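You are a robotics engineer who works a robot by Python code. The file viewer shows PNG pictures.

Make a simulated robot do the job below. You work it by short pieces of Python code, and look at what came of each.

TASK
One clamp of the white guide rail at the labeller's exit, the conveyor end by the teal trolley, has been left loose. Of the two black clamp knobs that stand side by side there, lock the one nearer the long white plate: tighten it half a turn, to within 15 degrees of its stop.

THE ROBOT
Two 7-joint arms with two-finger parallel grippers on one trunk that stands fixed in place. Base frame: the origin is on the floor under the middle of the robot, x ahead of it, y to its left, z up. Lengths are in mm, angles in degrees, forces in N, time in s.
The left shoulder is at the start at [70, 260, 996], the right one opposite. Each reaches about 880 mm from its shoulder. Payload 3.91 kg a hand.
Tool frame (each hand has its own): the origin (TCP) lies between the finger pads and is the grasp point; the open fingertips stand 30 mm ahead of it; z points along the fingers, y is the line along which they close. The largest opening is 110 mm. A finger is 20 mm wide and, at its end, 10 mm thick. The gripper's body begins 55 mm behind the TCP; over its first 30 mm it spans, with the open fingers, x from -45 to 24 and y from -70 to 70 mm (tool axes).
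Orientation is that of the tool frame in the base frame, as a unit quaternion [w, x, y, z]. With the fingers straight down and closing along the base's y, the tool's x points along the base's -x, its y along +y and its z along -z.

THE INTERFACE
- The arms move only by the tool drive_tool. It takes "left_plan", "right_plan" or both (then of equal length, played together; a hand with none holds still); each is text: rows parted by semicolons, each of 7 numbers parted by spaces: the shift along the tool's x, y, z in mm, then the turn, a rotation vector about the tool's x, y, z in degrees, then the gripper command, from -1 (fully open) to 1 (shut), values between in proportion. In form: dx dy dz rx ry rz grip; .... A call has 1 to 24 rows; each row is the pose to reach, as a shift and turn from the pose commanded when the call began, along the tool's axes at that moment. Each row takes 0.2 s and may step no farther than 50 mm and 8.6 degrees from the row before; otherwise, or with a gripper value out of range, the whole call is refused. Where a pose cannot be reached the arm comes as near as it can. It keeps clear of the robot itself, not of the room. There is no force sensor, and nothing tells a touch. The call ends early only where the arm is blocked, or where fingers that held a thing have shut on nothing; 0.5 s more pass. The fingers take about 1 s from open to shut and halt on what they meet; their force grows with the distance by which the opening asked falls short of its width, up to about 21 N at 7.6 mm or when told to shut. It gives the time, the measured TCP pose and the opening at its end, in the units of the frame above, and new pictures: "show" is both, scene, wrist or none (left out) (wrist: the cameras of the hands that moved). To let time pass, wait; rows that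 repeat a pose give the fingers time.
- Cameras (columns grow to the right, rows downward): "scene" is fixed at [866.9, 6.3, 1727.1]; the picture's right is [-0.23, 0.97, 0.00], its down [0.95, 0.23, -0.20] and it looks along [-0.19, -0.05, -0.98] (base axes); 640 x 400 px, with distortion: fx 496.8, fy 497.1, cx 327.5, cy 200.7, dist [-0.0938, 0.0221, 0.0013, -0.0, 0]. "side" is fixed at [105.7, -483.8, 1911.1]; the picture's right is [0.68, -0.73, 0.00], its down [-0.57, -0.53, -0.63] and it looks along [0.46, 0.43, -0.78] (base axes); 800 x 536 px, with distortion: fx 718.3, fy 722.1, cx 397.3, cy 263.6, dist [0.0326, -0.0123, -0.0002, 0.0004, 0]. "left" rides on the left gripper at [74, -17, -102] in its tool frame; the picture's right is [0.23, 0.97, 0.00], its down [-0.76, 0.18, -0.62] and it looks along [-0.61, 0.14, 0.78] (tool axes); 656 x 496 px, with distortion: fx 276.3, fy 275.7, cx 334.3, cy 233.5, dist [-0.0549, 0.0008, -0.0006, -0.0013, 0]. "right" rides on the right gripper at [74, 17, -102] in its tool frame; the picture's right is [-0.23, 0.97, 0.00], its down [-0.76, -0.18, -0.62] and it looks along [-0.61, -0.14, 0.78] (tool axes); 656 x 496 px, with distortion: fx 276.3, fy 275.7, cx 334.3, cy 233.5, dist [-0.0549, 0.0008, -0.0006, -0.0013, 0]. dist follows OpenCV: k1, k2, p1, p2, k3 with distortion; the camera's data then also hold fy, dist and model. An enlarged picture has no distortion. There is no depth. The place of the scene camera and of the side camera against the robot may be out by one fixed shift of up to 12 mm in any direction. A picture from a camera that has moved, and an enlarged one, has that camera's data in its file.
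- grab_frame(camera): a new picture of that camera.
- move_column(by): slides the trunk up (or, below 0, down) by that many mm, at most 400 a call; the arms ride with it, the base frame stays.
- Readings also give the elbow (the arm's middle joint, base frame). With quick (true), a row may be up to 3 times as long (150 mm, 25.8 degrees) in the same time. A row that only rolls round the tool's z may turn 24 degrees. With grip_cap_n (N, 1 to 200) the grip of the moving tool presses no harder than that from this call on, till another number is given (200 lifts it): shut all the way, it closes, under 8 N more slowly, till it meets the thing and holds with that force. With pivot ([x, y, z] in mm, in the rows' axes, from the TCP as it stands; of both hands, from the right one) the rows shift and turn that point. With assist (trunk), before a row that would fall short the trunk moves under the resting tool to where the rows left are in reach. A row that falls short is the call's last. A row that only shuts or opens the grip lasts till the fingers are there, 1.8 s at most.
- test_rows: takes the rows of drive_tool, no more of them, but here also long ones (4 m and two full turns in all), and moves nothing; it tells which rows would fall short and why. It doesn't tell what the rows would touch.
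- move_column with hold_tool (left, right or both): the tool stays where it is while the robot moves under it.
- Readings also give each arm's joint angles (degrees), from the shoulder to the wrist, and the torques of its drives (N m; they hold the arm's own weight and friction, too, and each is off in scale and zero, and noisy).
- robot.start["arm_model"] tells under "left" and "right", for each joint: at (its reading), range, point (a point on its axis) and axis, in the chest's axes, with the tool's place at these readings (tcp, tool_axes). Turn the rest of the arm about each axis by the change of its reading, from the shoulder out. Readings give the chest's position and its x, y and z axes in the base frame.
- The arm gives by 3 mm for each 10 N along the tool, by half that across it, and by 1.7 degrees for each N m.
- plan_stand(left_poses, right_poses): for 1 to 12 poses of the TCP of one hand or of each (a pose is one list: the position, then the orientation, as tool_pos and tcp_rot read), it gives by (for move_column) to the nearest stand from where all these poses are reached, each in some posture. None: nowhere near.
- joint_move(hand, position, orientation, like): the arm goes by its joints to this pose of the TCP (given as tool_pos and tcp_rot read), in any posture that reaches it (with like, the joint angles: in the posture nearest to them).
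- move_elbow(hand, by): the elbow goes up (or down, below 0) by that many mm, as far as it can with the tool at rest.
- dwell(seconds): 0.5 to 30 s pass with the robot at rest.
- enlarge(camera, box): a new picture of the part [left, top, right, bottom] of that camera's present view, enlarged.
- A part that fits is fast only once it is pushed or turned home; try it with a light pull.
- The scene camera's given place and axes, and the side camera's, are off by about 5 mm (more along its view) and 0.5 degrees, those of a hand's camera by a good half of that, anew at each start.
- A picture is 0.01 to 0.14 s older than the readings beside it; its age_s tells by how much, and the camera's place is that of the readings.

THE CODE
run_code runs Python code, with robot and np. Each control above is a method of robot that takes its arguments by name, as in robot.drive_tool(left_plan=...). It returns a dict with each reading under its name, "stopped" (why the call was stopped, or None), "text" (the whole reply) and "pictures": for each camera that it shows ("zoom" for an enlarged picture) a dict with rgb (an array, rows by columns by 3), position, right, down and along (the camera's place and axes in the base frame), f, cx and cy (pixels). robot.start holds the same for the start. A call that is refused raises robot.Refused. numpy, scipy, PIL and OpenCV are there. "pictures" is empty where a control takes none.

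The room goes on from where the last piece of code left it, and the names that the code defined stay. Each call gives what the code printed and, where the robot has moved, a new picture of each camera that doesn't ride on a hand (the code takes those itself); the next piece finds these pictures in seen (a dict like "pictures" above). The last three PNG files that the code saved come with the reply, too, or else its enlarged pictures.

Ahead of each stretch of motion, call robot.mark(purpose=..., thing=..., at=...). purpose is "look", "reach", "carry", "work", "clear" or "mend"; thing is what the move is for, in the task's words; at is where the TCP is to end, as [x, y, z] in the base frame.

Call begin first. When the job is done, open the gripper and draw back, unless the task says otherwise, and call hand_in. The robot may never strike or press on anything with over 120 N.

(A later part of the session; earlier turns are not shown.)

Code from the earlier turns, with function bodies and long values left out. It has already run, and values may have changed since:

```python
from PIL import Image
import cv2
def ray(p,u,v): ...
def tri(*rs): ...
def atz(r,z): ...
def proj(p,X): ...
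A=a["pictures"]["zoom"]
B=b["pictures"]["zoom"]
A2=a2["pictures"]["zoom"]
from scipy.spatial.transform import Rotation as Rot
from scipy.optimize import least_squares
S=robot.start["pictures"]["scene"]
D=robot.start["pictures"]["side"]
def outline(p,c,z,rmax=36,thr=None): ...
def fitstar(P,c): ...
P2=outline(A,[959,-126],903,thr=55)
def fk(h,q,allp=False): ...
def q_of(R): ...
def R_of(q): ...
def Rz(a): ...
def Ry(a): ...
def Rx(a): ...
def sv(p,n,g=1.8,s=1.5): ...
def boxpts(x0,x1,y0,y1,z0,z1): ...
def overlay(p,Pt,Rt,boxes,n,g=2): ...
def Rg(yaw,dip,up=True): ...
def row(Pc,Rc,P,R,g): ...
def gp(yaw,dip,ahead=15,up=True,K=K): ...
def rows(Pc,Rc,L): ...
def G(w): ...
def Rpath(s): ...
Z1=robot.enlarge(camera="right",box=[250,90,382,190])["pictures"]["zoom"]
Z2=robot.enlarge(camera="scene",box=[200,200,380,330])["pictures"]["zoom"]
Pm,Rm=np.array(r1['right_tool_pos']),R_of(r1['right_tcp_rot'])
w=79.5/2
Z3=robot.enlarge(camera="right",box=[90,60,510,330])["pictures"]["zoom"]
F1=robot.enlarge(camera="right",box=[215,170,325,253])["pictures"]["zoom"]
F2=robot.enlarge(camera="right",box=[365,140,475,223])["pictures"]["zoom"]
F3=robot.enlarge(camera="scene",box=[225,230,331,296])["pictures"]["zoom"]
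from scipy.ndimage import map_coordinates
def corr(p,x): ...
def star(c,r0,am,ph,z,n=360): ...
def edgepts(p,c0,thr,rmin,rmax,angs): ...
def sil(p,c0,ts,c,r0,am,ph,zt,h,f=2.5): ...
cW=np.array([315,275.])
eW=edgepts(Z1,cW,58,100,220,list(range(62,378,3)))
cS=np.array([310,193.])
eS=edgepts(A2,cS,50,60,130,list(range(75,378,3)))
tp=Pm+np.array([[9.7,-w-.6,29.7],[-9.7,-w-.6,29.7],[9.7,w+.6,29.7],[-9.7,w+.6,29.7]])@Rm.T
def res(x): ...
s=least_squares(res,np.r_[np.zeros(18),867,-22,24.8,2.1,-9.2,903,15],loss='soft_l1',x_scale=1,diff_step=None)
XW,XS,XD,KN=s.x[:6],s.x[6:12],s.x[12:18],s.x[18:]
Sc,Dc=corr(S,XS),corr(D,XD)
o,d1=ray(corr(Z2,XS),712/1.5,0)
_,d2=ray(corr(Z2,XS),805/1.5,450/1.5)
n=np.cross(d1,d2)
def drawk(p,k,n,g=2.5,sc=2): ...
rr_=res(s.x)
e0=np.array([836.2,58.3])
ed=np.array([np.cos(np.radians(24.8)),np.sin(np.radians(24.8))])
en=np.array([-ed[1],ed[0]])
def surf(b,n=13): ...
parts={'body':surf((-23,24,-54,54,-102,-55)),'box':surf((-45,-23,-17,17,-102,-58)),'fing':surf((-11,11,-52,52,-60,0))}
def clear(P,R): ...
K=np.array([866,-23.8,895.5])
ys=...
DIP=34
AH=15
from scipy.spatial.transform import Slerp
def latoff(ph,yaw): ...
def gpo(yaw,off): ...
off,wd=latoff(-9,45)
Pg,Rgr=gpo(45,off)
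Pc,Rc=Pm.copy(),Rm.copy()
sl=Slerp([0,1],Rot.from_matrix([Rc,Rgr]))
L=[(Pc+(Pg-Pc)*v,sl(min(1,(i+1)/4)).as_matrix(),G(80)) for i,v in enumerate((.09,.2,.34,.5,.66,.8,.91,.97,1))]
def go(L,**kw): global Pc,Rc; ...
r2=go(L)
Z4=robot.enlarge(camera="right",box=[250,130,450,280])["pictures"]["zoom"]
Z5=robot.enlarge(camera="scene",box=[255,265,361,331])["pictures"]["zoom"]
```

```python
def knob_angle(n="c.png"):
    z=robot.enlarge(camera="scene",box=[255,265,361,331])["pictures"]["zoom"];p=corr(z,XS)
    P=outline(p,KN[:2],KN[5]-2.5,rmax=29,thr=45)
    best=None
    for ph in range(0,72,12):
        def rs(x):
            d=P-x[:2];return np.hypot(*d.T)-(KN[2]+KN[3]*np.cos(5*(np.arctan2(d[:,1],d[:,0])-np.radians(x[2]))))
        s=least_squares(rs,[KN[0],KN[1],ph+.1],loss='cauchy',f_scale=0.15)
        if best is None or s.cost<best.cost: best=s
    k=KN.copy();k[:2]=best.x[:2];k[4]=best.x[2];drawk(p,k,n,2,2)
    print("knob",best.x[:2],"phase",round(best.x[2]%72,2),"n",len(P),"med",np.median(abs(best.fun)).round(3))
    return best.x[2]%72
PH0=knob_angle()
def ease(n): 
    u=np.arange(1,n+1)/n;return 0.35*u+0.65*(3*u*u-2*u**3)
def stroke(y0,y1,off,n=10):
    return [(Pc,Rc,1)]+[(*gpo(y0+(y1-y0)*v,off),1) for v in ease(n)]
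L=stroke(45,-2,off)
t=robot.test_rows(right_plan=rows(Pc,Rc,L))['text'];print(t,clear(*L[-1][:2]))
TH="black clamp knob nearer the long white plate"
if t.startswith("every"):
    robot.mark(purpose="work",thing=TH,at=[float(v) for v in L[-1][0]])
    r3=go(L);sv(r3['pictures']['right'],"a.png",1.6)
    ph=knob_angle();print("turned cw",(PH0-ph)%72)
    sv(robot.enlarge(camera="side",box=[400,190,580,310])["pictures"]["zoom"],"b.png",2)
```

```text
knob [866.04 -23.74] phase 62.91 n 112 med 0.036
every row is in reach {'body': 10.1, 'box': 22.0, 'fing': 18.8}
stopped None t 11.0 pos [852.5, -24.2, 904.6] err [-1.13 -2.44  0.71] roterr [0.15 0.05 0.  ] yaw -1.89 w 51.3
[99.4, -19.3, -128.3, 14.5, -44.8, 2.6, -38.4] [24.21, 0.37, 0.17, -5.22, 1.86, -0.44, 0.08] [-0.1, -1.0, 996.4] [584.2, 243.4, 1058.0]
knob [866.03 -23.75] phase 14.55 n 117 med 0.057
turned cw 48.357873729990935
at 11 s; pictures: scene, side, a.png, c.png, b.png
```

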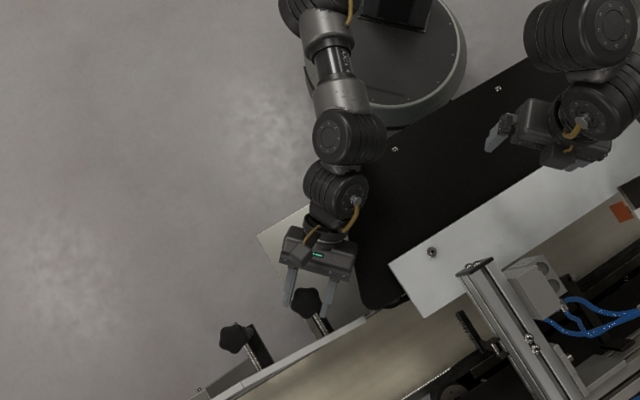

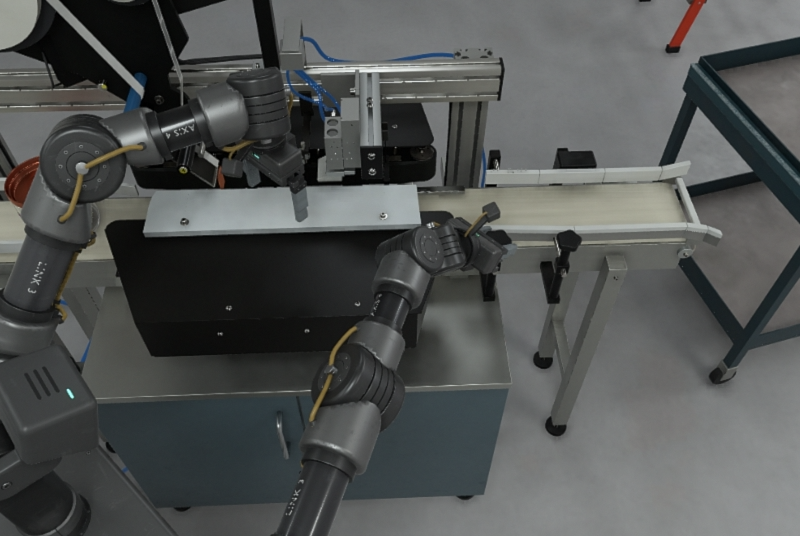

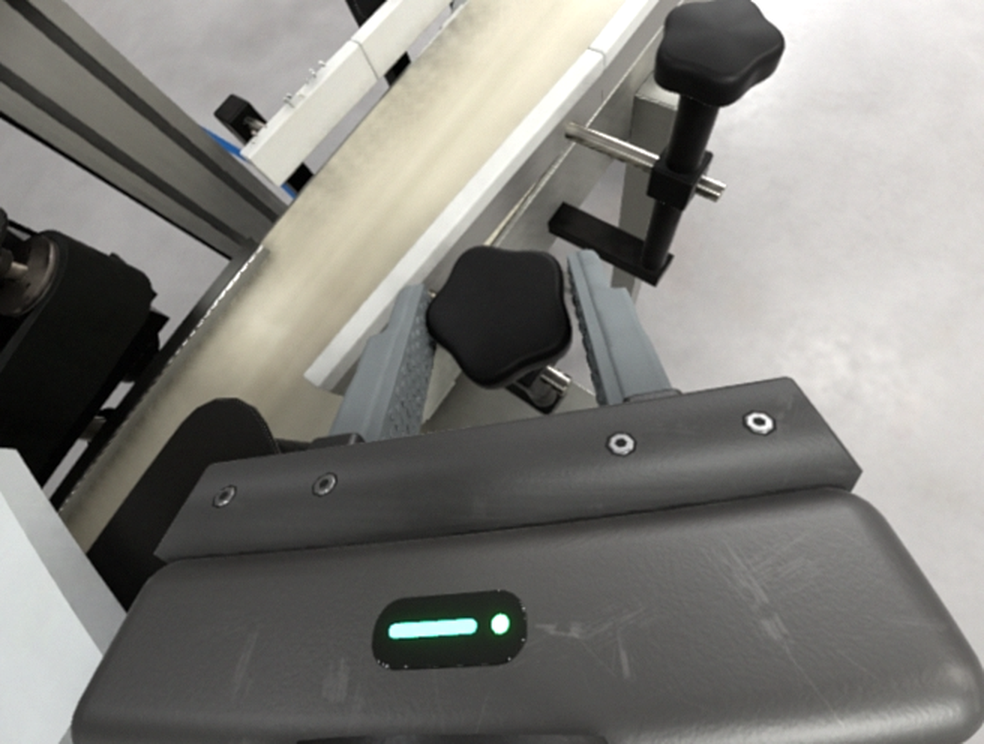

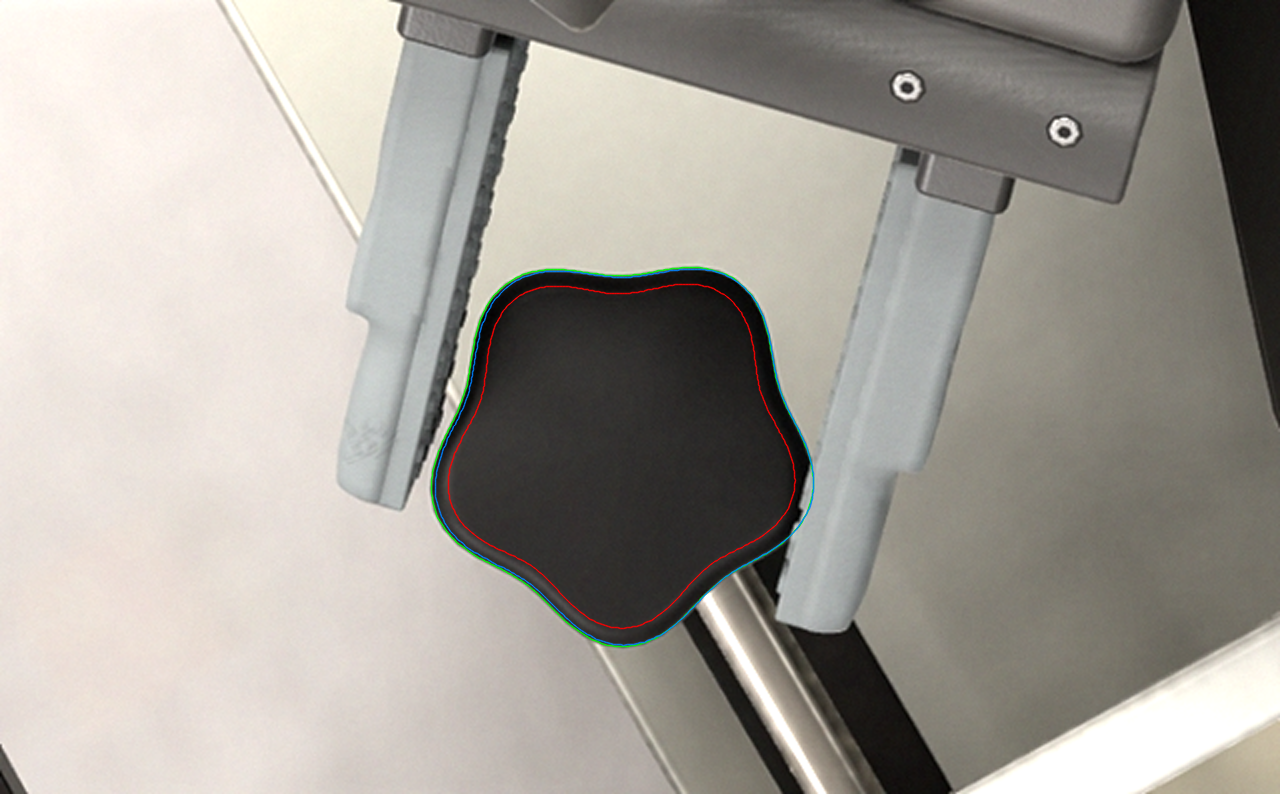

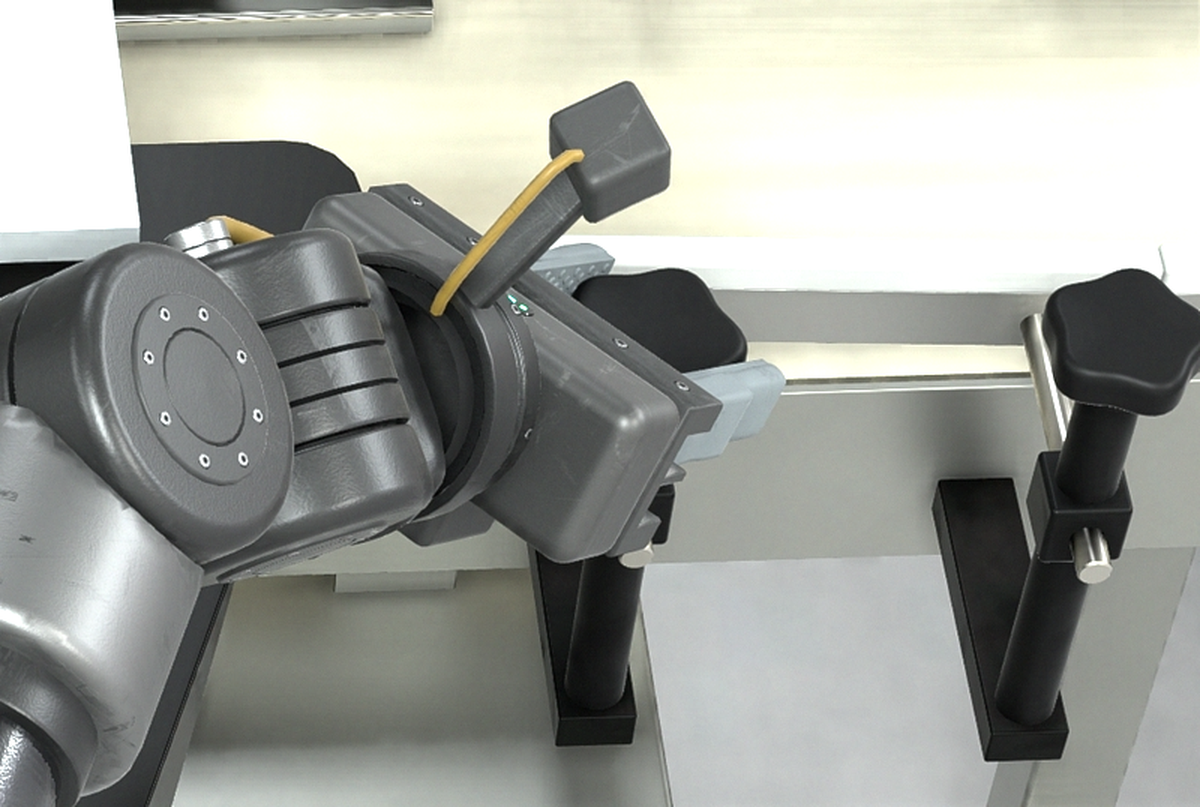

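```python
total=(PH0-ph)%72
def gpo(yaw,off):
    P,R=gp(yaw,DIP,AH,True,K);return P-off*R[:,1]+np.array([0.5,1.5,0])*(45-yaw)/47,R
ycur=-2
def regrip_and_turn(y0,y1,n=9):
    global ycur,off,ph,total
    o2,_=latoff(ph,y0)
    L=[(Pc,Rc,G(68))]+[(*gpo(ycur+(y0-ycur)*v,off+(o2-off)*v),G(68)) for v in ease(8)]
    L2=[(*L[-1][:2],1)]+[(*gpo(y0+(y1-y0)*v,o2),1) for v in ease(n)]
    t=robot.test_rows(right_plan=rows(Pc,Rc,L+L2))['text'];print(t,o2,clear(*L2[-1][:2]))
    assert t.startswith("every")
    robot.mark(purpose="reach",thing=TH,at=[float(v) for v in L[-1][0]])
    r=go(L);ycur=y0;off=o2
    p2=knob_angle("b.png");d=(ph-p2+36)%72-36;total+=d;ph=p2;print("moved while free",d)
    assert r['stopped'] is None and abs(d)<4 and np.linalg.norm(np.array(r['right_tool_pos'])-Pc)<4.5
    robot.mark(purpose="work",thing=TH,at=[float(v) for v in L2[-1][0]])
    r=go(L2);ycur=y1
    p2=knob_angle("c.png");d=(ph-p2+10)%72-10;total+=d;ph=p2;print("stroke",d,"total",total)
    sv(r['pictures']['right'],"a.png",1.6)
regrip_and_turn(45,0)
```

```text
every row is in reach -0.5156183907556802 {'body': 11.5, 'box': 25.5, 'fing': 20.2}
stopped None t 13.8 pos [856.5, -33.9, 905.4] err [-1.07 -0.94  1.51] roterr [ 0.12 -0.25  0.58] yaw 45.52 w 68.1
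[97.7, -3.0, -121.9, 20.1, -16.8, 35.4, -71.0] [26.84, 1.81, 2.43, -4.66, 1.48, -0.36, 0.02] [0.1, 0.4, 995.1] [584.0, 245.5, 1058.9]
knob [866.03 -23.74] phase 14.55 n 112 med 0.04
moved while free 0.0017674318646925258
stopped None t 16.6 pos [853.4, -24.3, 904.6] err [-0.64 -1.42  0.71] roterr [0.05 0.05 0.16] yaw 0.19 w 50.9
[99.7, -15.5, -115.2, 18.7, -45.2, -6.2, -48.1] [26.04, 2.16, 0.79, -4.93, 2.26, -0.82, 0.01] [-0.3, 0.4, 995.1] [583.7, 245.3, 1059.2]
knob [866.03 -23.74] phase 41.46 n 116 med 0.053
stroke 45.081615621315535 total 93.44125678317116
at 17 s; pictures: scene, side, b.png, c.png, a.png
```

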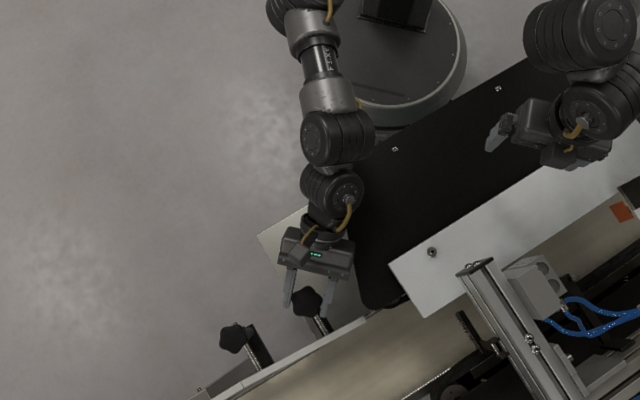

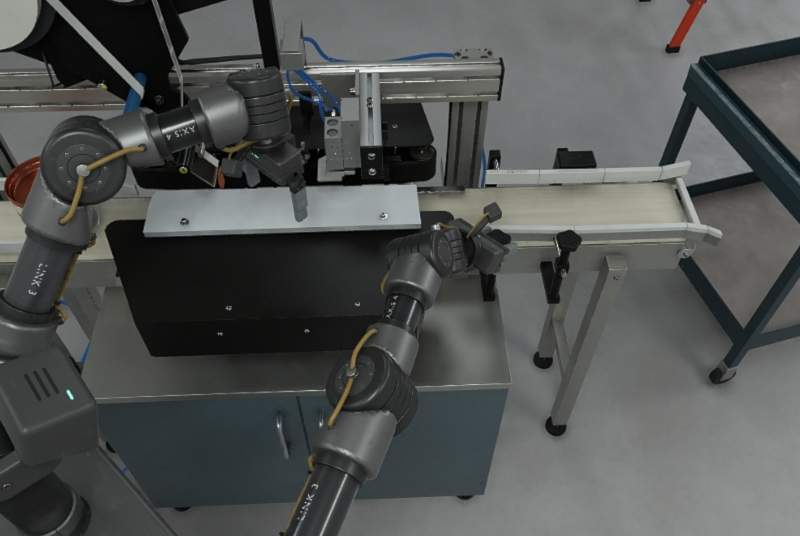

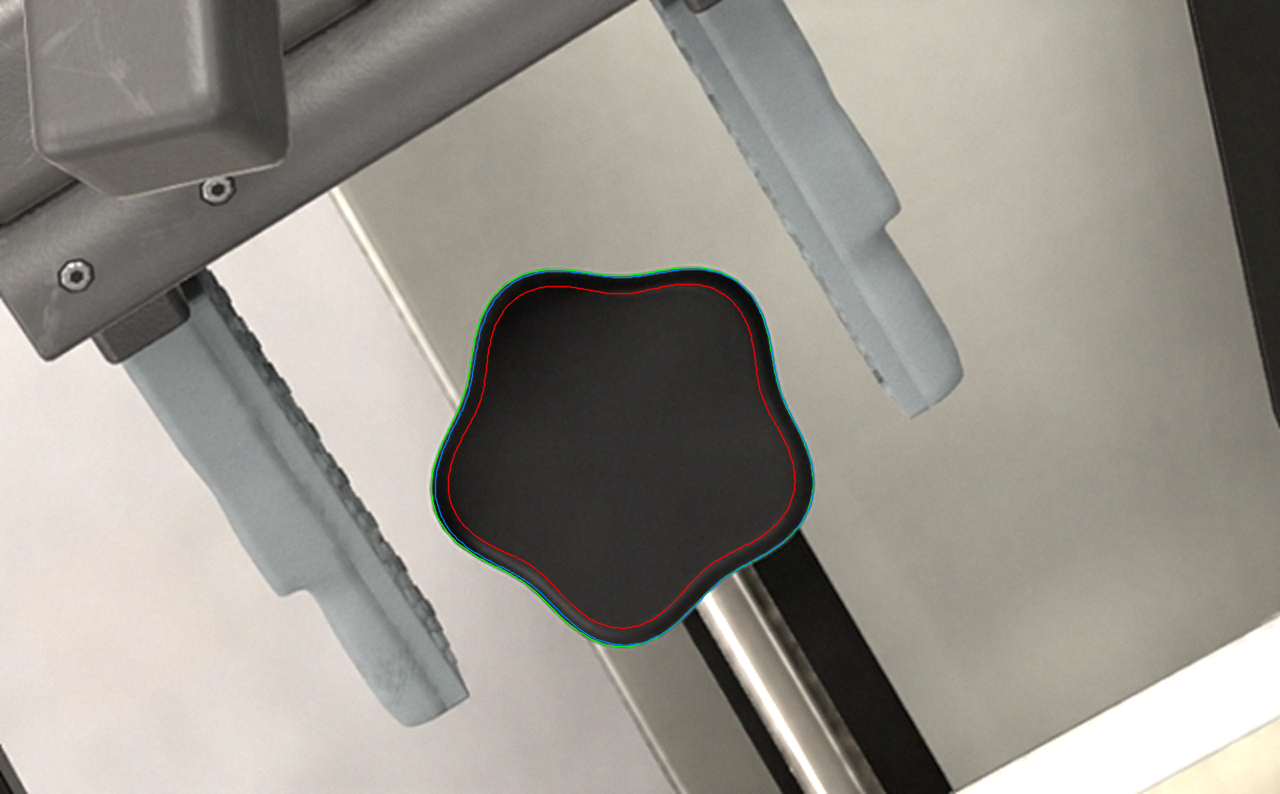

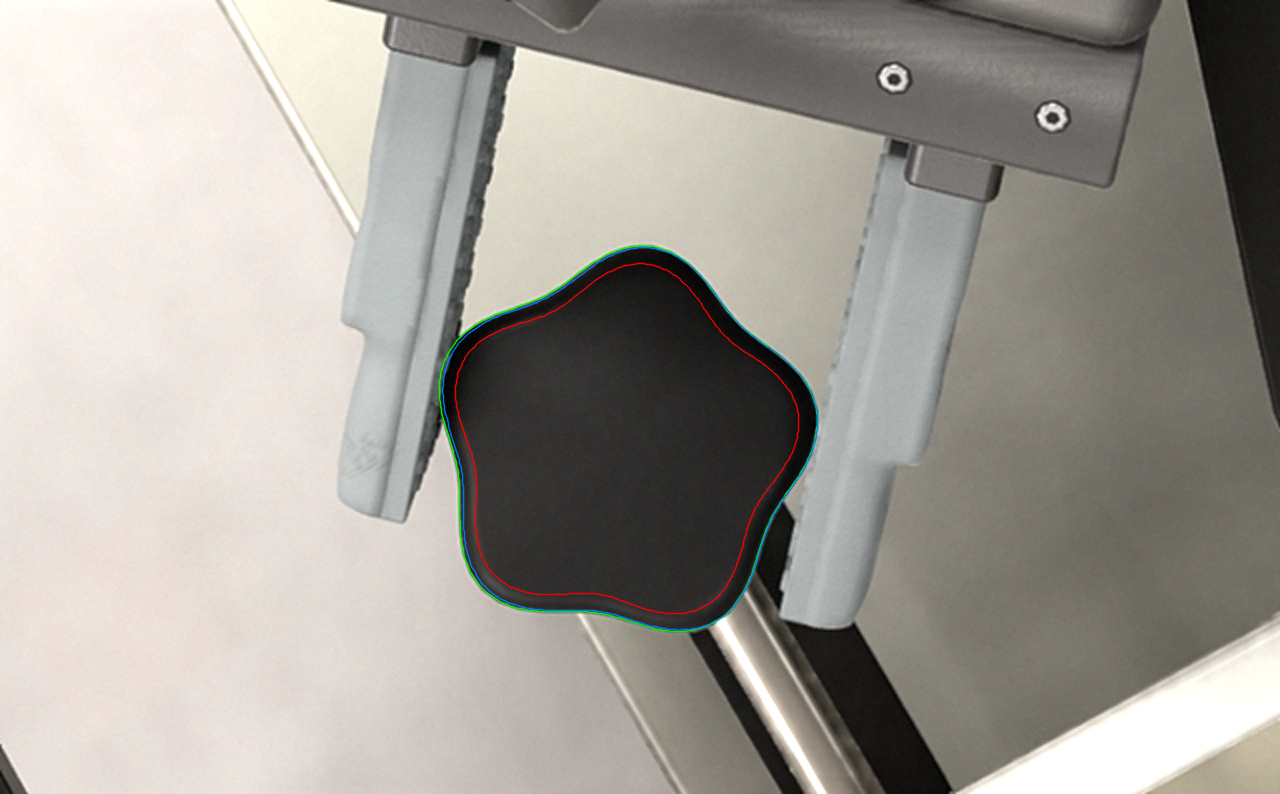

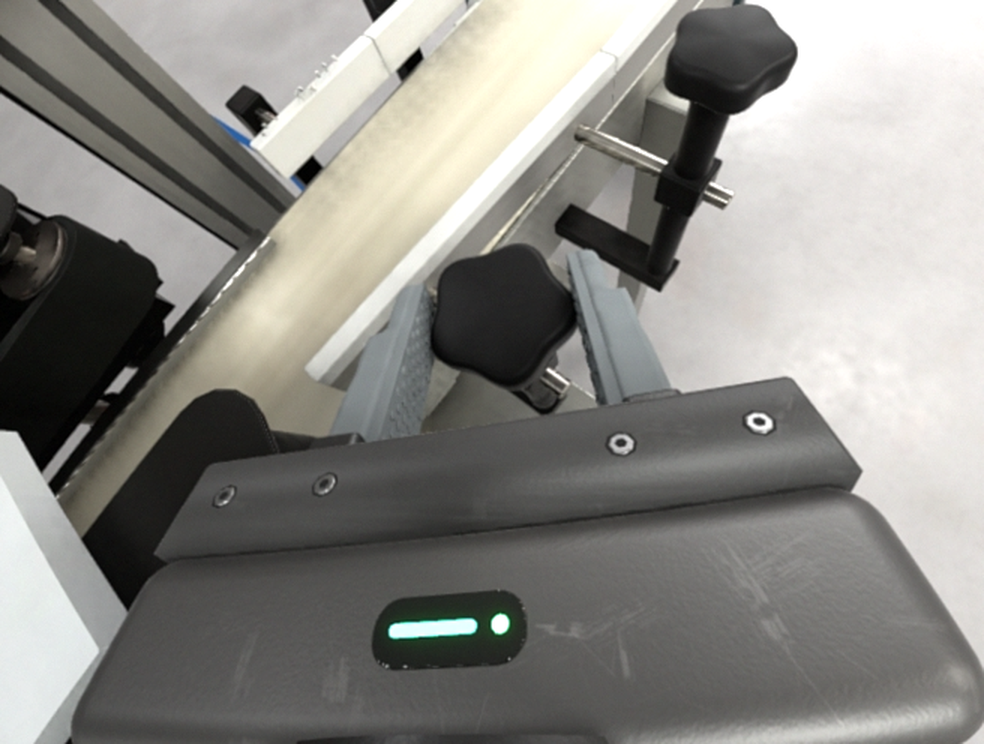

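```python
def latoff(ph,yaw): return 0.0,51
regrip_and_turn(45,-1)
```

```text
every row is in reach 0.0 {'body': 10.7, 'box': 23.7, 'fing': 19.4}
stopped None t 19.5 pos [857.5, -34.2, 904.5] err [ 0.29 -1.61  0.61] roterr [ 0.06 -0.21  0.16] yaw 45.09 w 68.0
[97.5, -3.4, -120.1, 19.0, -18.9, 35.2, -73.1] [26.15, 0.36, 1.92, -5.03, 1.57, -0.18, 0.01] [0.2, 0.4, 995.1] [584.1, 245.4, 1058.9]
knob [866.01 -23.76] phase 41.04 n 111 med 0.03
moved while free 0.42141020753081193
stopped None t 22.4 pos [853.0, -25.1, 905.1] err [-1.06 -2.99  1.21] roterr [0.17 0.05 0.44] yaw -0.45 w 51.0
[98.7, -17.1, -112.1, 14.1, -45.9, -7.0, -52.0] [25.57, -0.02, 0.63, -3.68, 2.14, -0.38, -0.01] [0.4, -0.8, 995.0] [583.9, 244.7, 1058.3]
knob [866.03 -23.75] phase 67.29 n 117 med 0.045
stroke 45.750358312442735 total 139.6130253031447
at 22 s; pictures: scene, side, b.png, c.png, a.png
```

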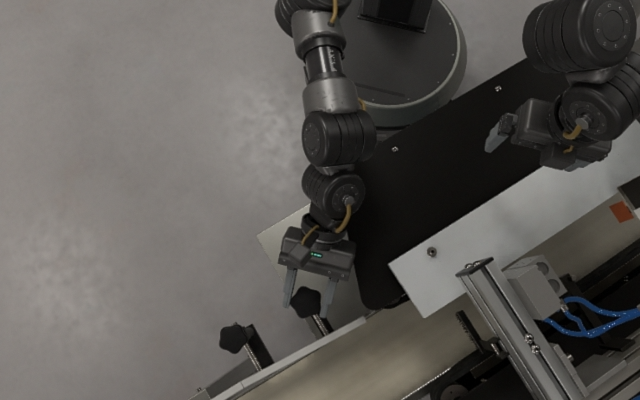

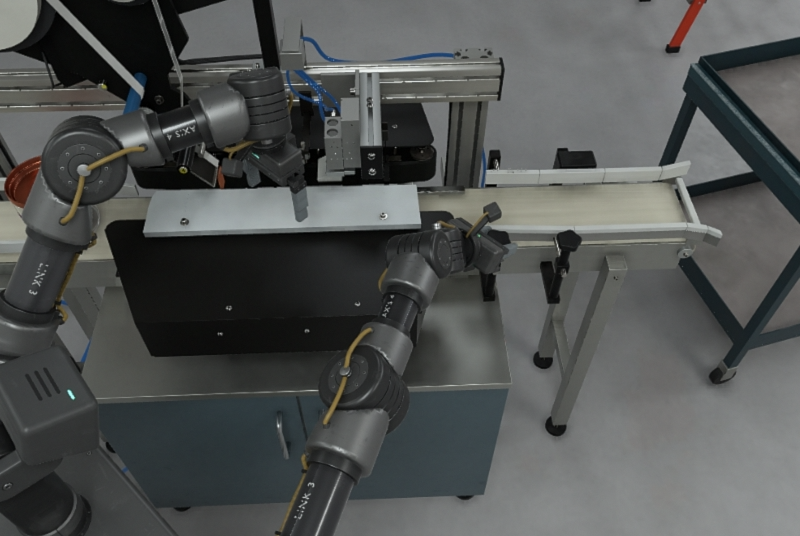

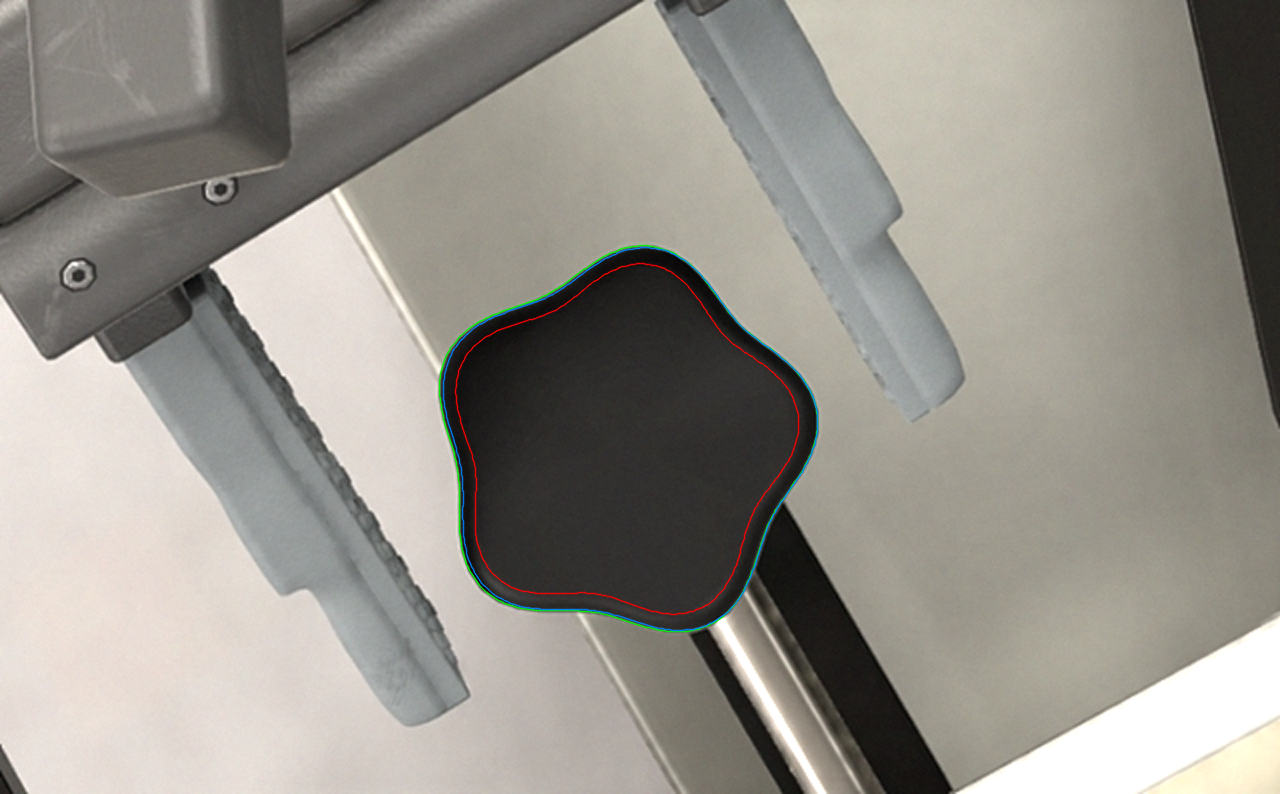

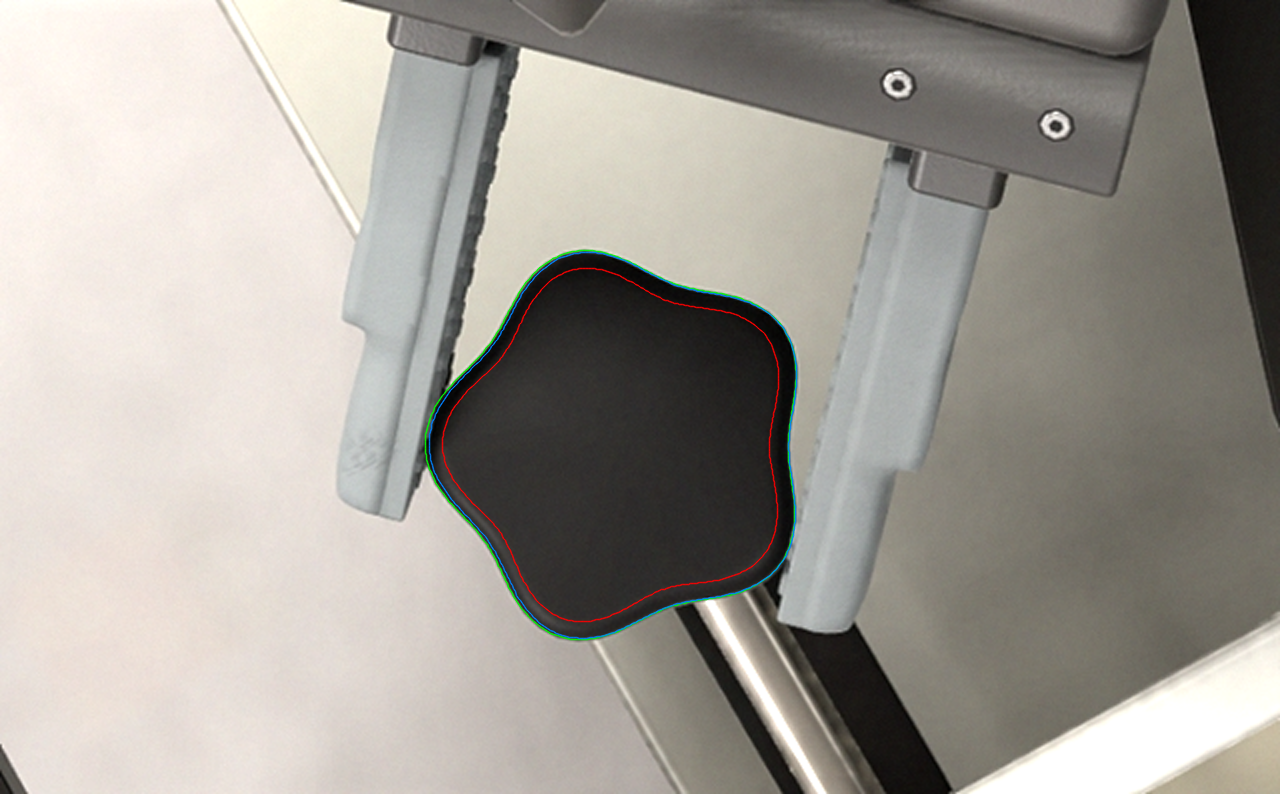

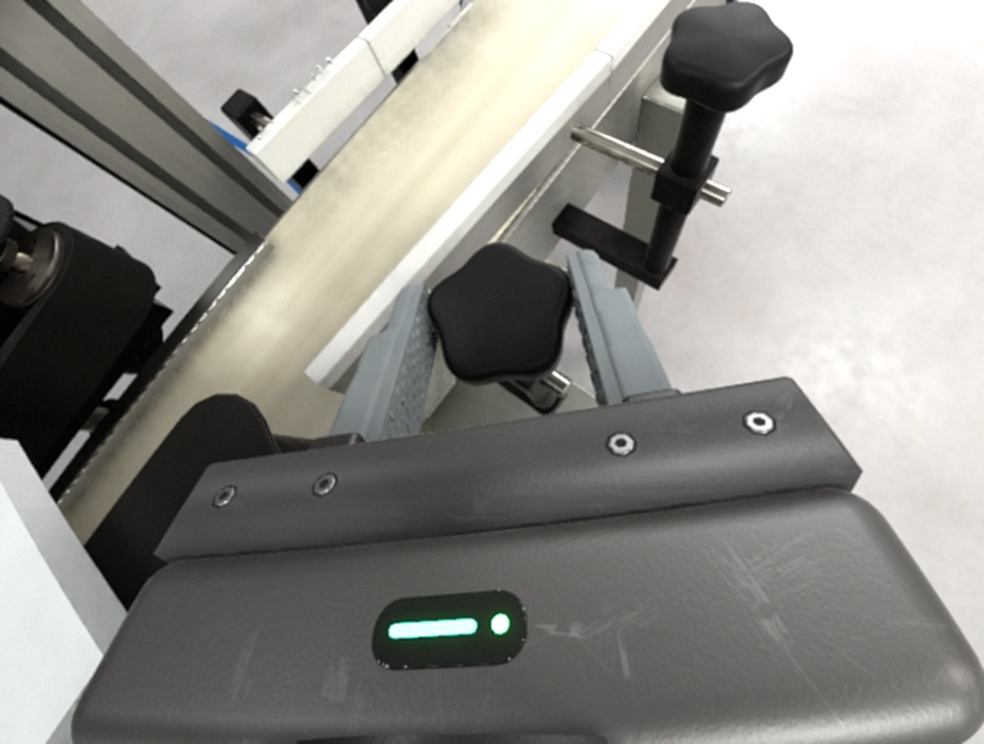

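```python
regrip_and_turn(45,1,n=11)
```

```text
every row is in reach 0.0 {'body': 11.7, 'box': 26.7, 'fing': 20.2}
stopped None t 25.2 pos [857.5, -34.6, 905.1] err [ 0.29 -2.01  1.21] roterr [ 0.09 -0.14  0.03] yaw 45.0 w 67.7
[97.3, -3.6, -118.5, 18.0, -20.4, 35.3, -75.1] [25.96, 1.09, 2.26, -4.24, 1.57, -0.3, 0.06] [0.1, -0.3, 995.0] [583.7, 245.1, 1058.4]
knob [866.03 -23.74] phase 67.3 n 112 med 0.038
moved while free -0.012190308161336816
stopped None t 28.5 pos [856.4, -25.2, 904.2] err [ 2.37 -2.59  0.31] roterr [-0.09  0.05  0.64] yaw 1.58 w 50.7
[97.0, -11.5, -93.6, 21.1, -44.9, -20.3, -66.0] [24.11, -0.78, 2.25, -0.61, 1.33, -0.05, 0.15] [1.8, -0.6, 996.0] [583.9, 243.4, 1057.7]
knob [866.01 -23.75] phase 28.47 n 116 med 0.065
stroke 38.83173997268264 total 178.432574967666
at 29 s; pictures: scene, side, b.png, c.png, a.png
```

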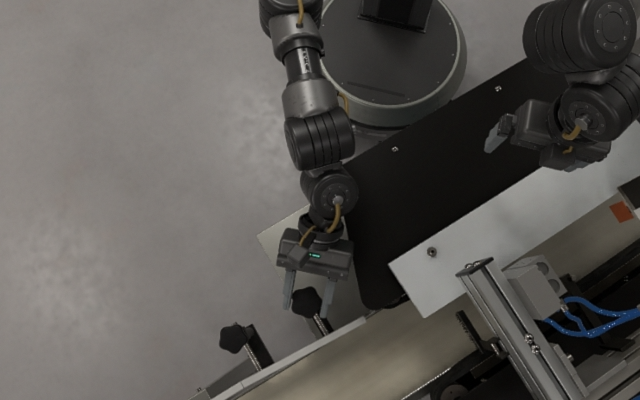

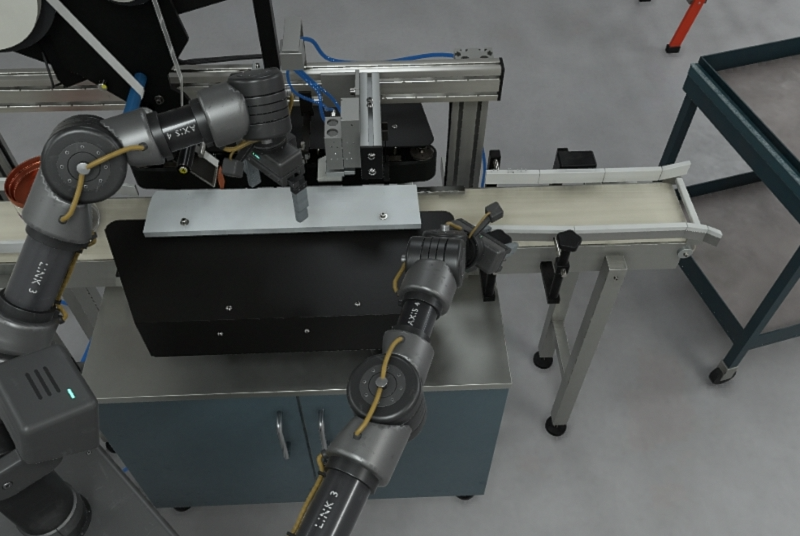

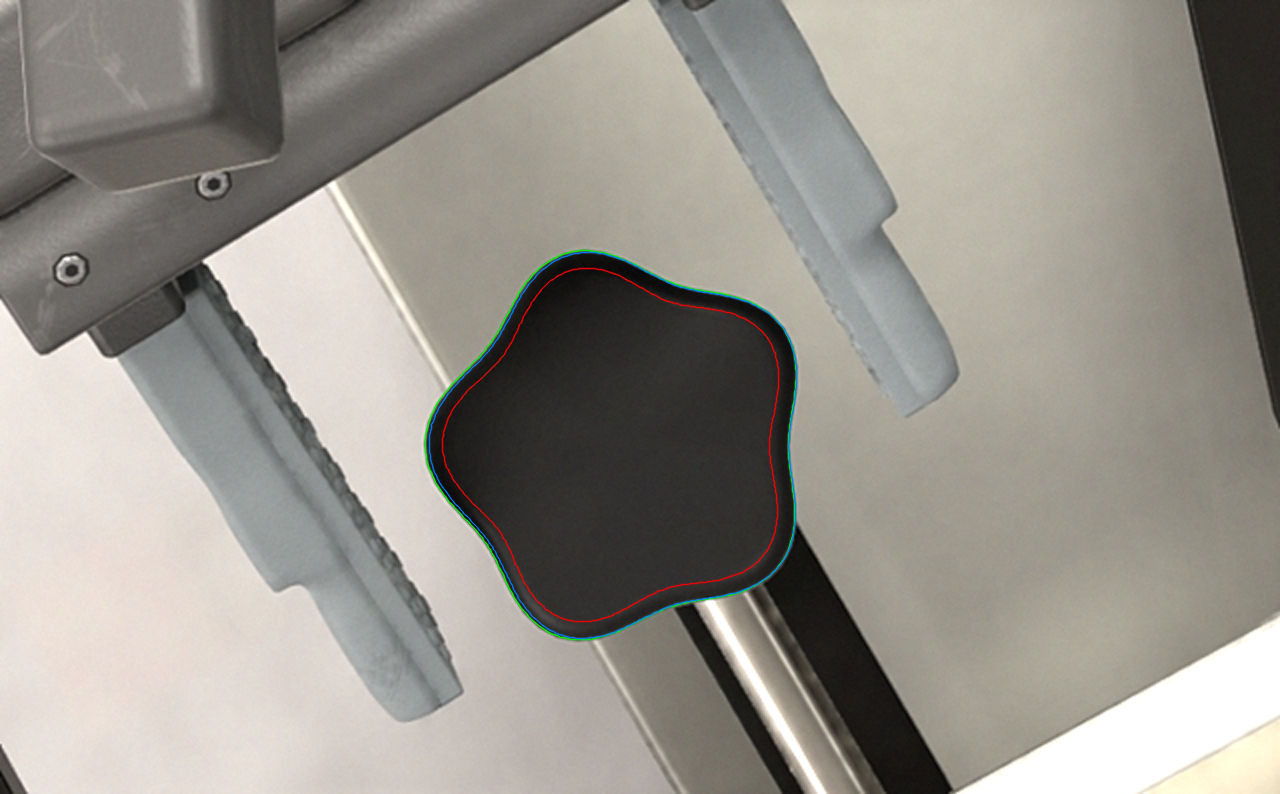

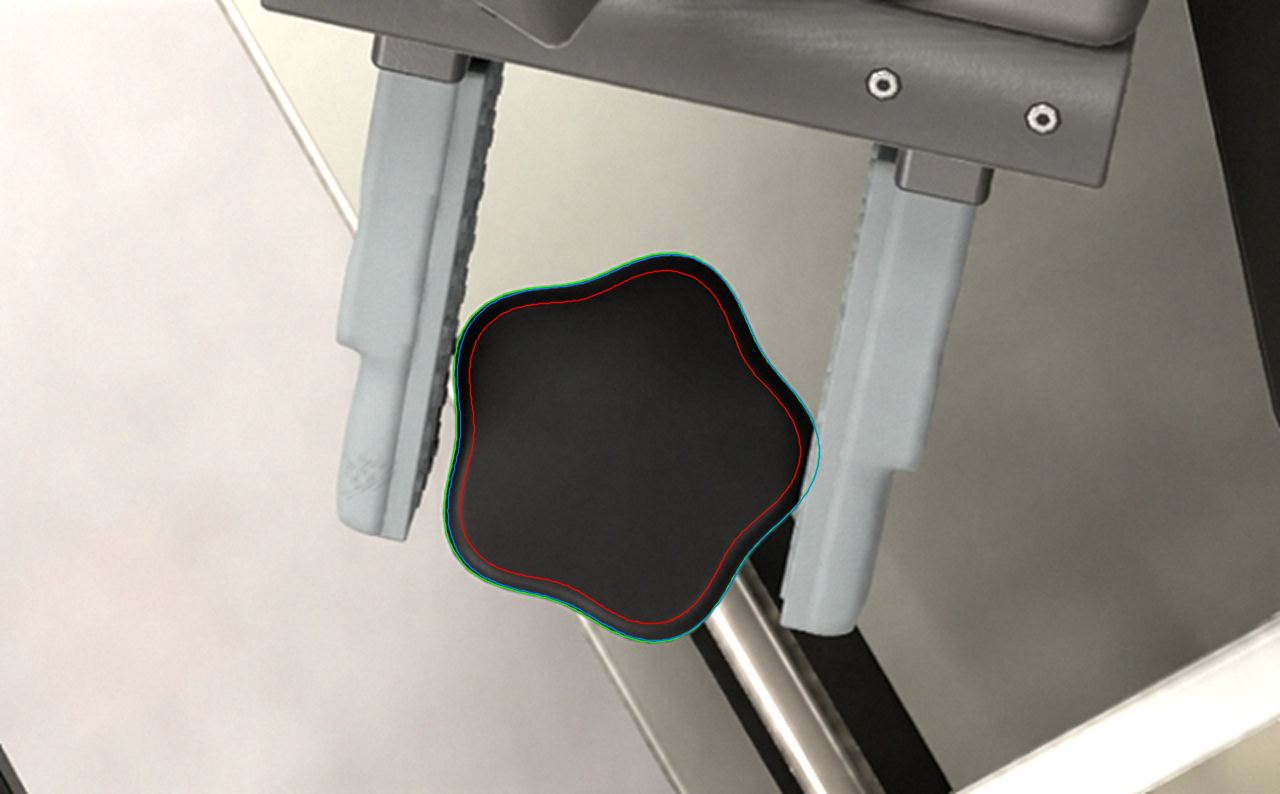

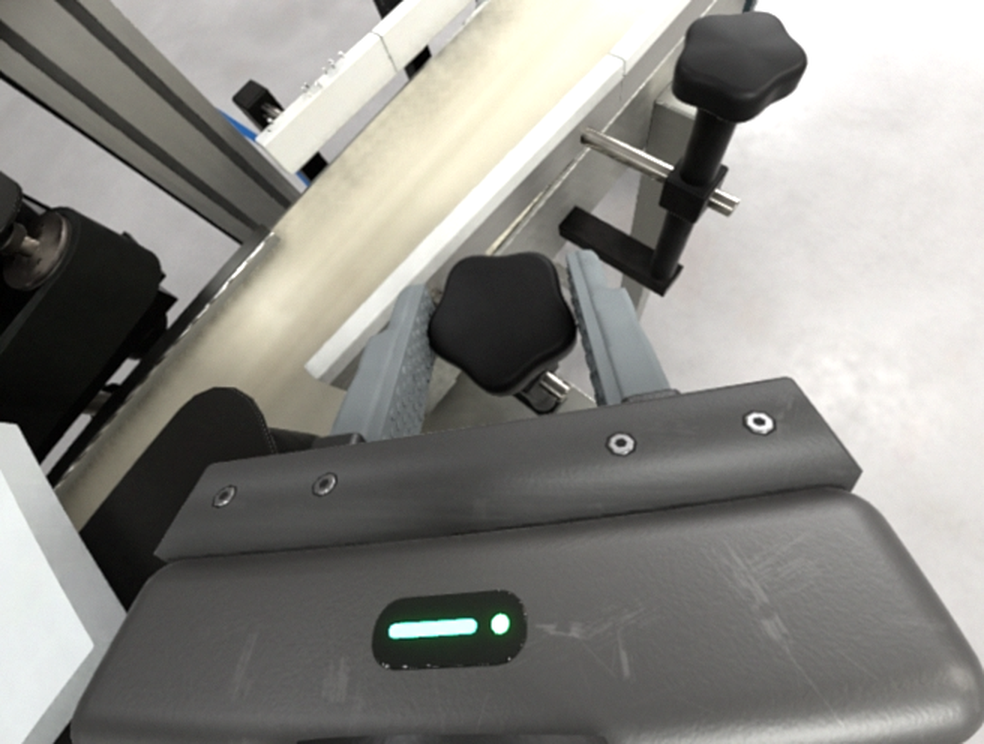

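```python
Pa=Pc.copy();Pb=Pa-70*Rc[:,2]+np.array([0,0,20.]);Pe=np.array([740,-130,1020.])
L=[(Pc,Rc,G(76))]
for v in ease(9):
    L.append(((1-v)**2*Pa+2*v*(1-v)*Pb+v*v*Pe,Rg(1+9*v,DIP,True),G(76+34*min(1,1.6*v))))
print([clear(*l[:2]) for l in L[:4]])
t=robot.test_rows(right_plan=rows(Pc,Rc,L))['text'];print(t)
assert t.startswith("every")
robot.mark(purpose="clear",thing=TH,at=[float(v) for v in Pe])
r=go(L)
p2=knob_angle("c.png");d=(ph-p2+36)%72-36;total+=d;ph=p2;print("total",total)
Af=robot.enlarge(camera="scene",box=[200,260,360,400])["pictures"]["zoom"];sv(Af,"a.png",1.5)
print("other knob",fitstar(outline(Af,[959,-126],903,thr=55),[959,-126]),"before",fitstar(P2,[959,-126]))
```

```text
[{'body': 11.7, 'box': 26.7, 'fing': 20.2}, {'body': 16.8, 'box': 28.9, 'fing': 21.8}, {'body': 27.7, 'box': 33.5, 'fing': 25.4}, {'body': 42.3, 'box': 41.8, 'fing': 32.7}]
every row is in reach
stopped None t 31.5 pos [739.8, -131.4, 1021.5] err [-0.2 -1.4  1.5] roterr [-0.02 -0.32  0.11] yaw 10.06 w 109.7
[108.2, 22.0, -83.3, 80.5, -67.1, -27.1, -47.5] [22.45, -0.29, 7.38, -2.16, 1.19, -0.48, -0.04] [1.4, -0.5, 996.1] [583.5, 243.4, 1057.7]
knob [866.02 -23.67] phase 28.28 n 111 med 0.041
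total 178.62212088255876
other knob (array([ 960.6 , -128.81]), np.float64(22.243536409026643), np.float64(1.903477008691402), np.float64(26.72922707095458), np.float64(0.10739595751190123)) before (array([ 960.62, -128.83]), np.float64(22.373816169665655), np.float64(1.891736235132134), np.float64(26.801130303853007), np.float64(0.10483015355616843))
at 31 s; pictures: scene, side, c.png, a.png
```

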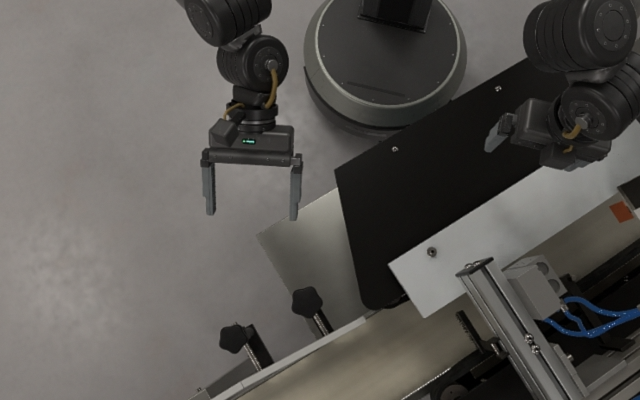

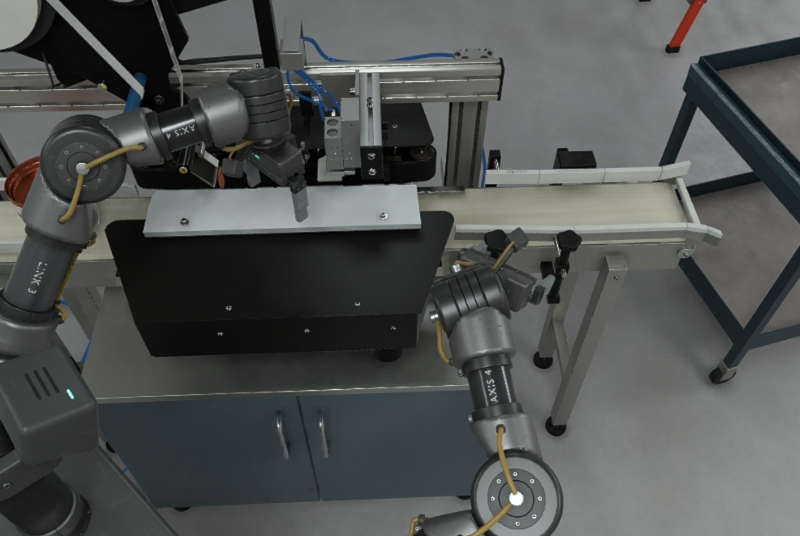

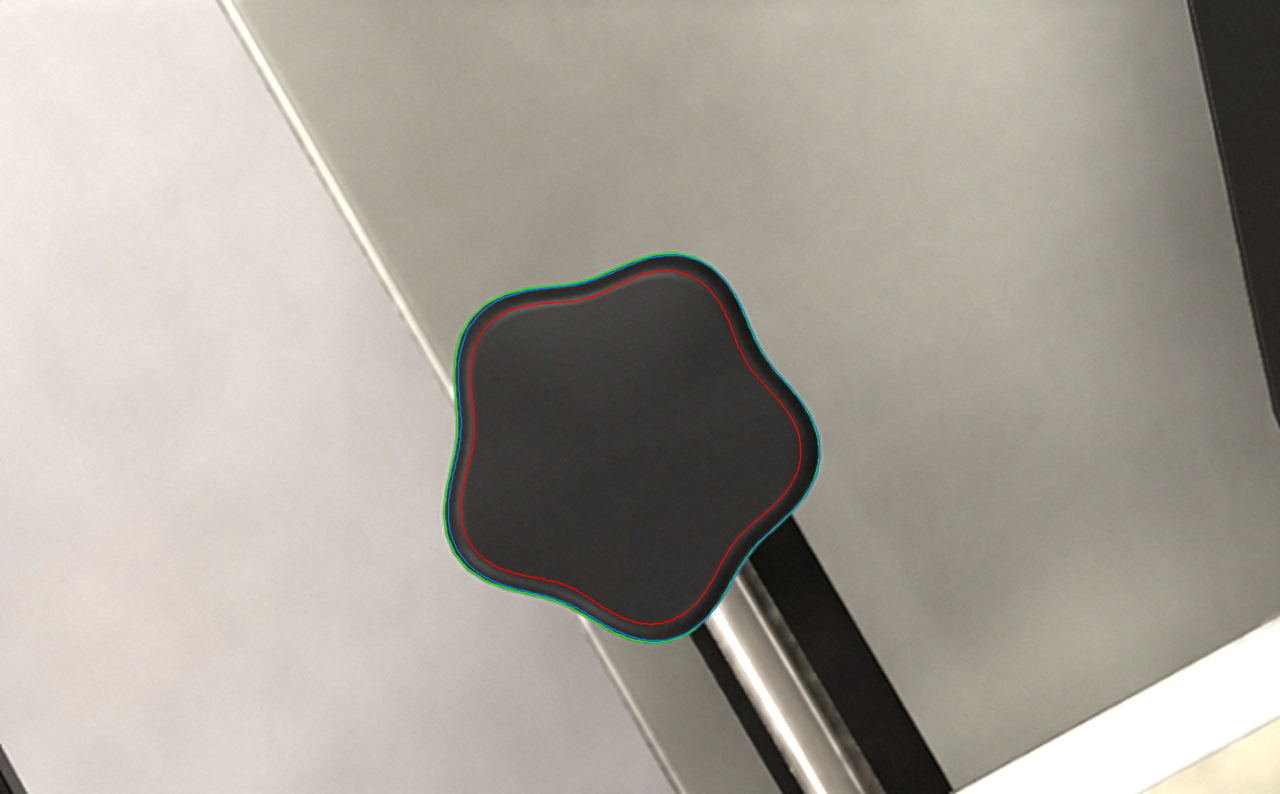

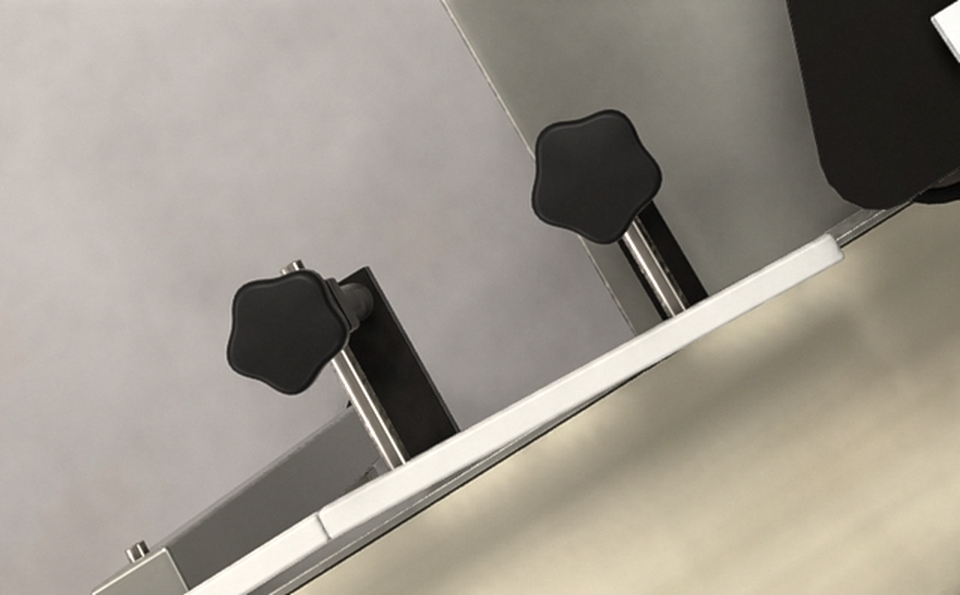

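Request:
hand_in()

```text
Handed in.
```

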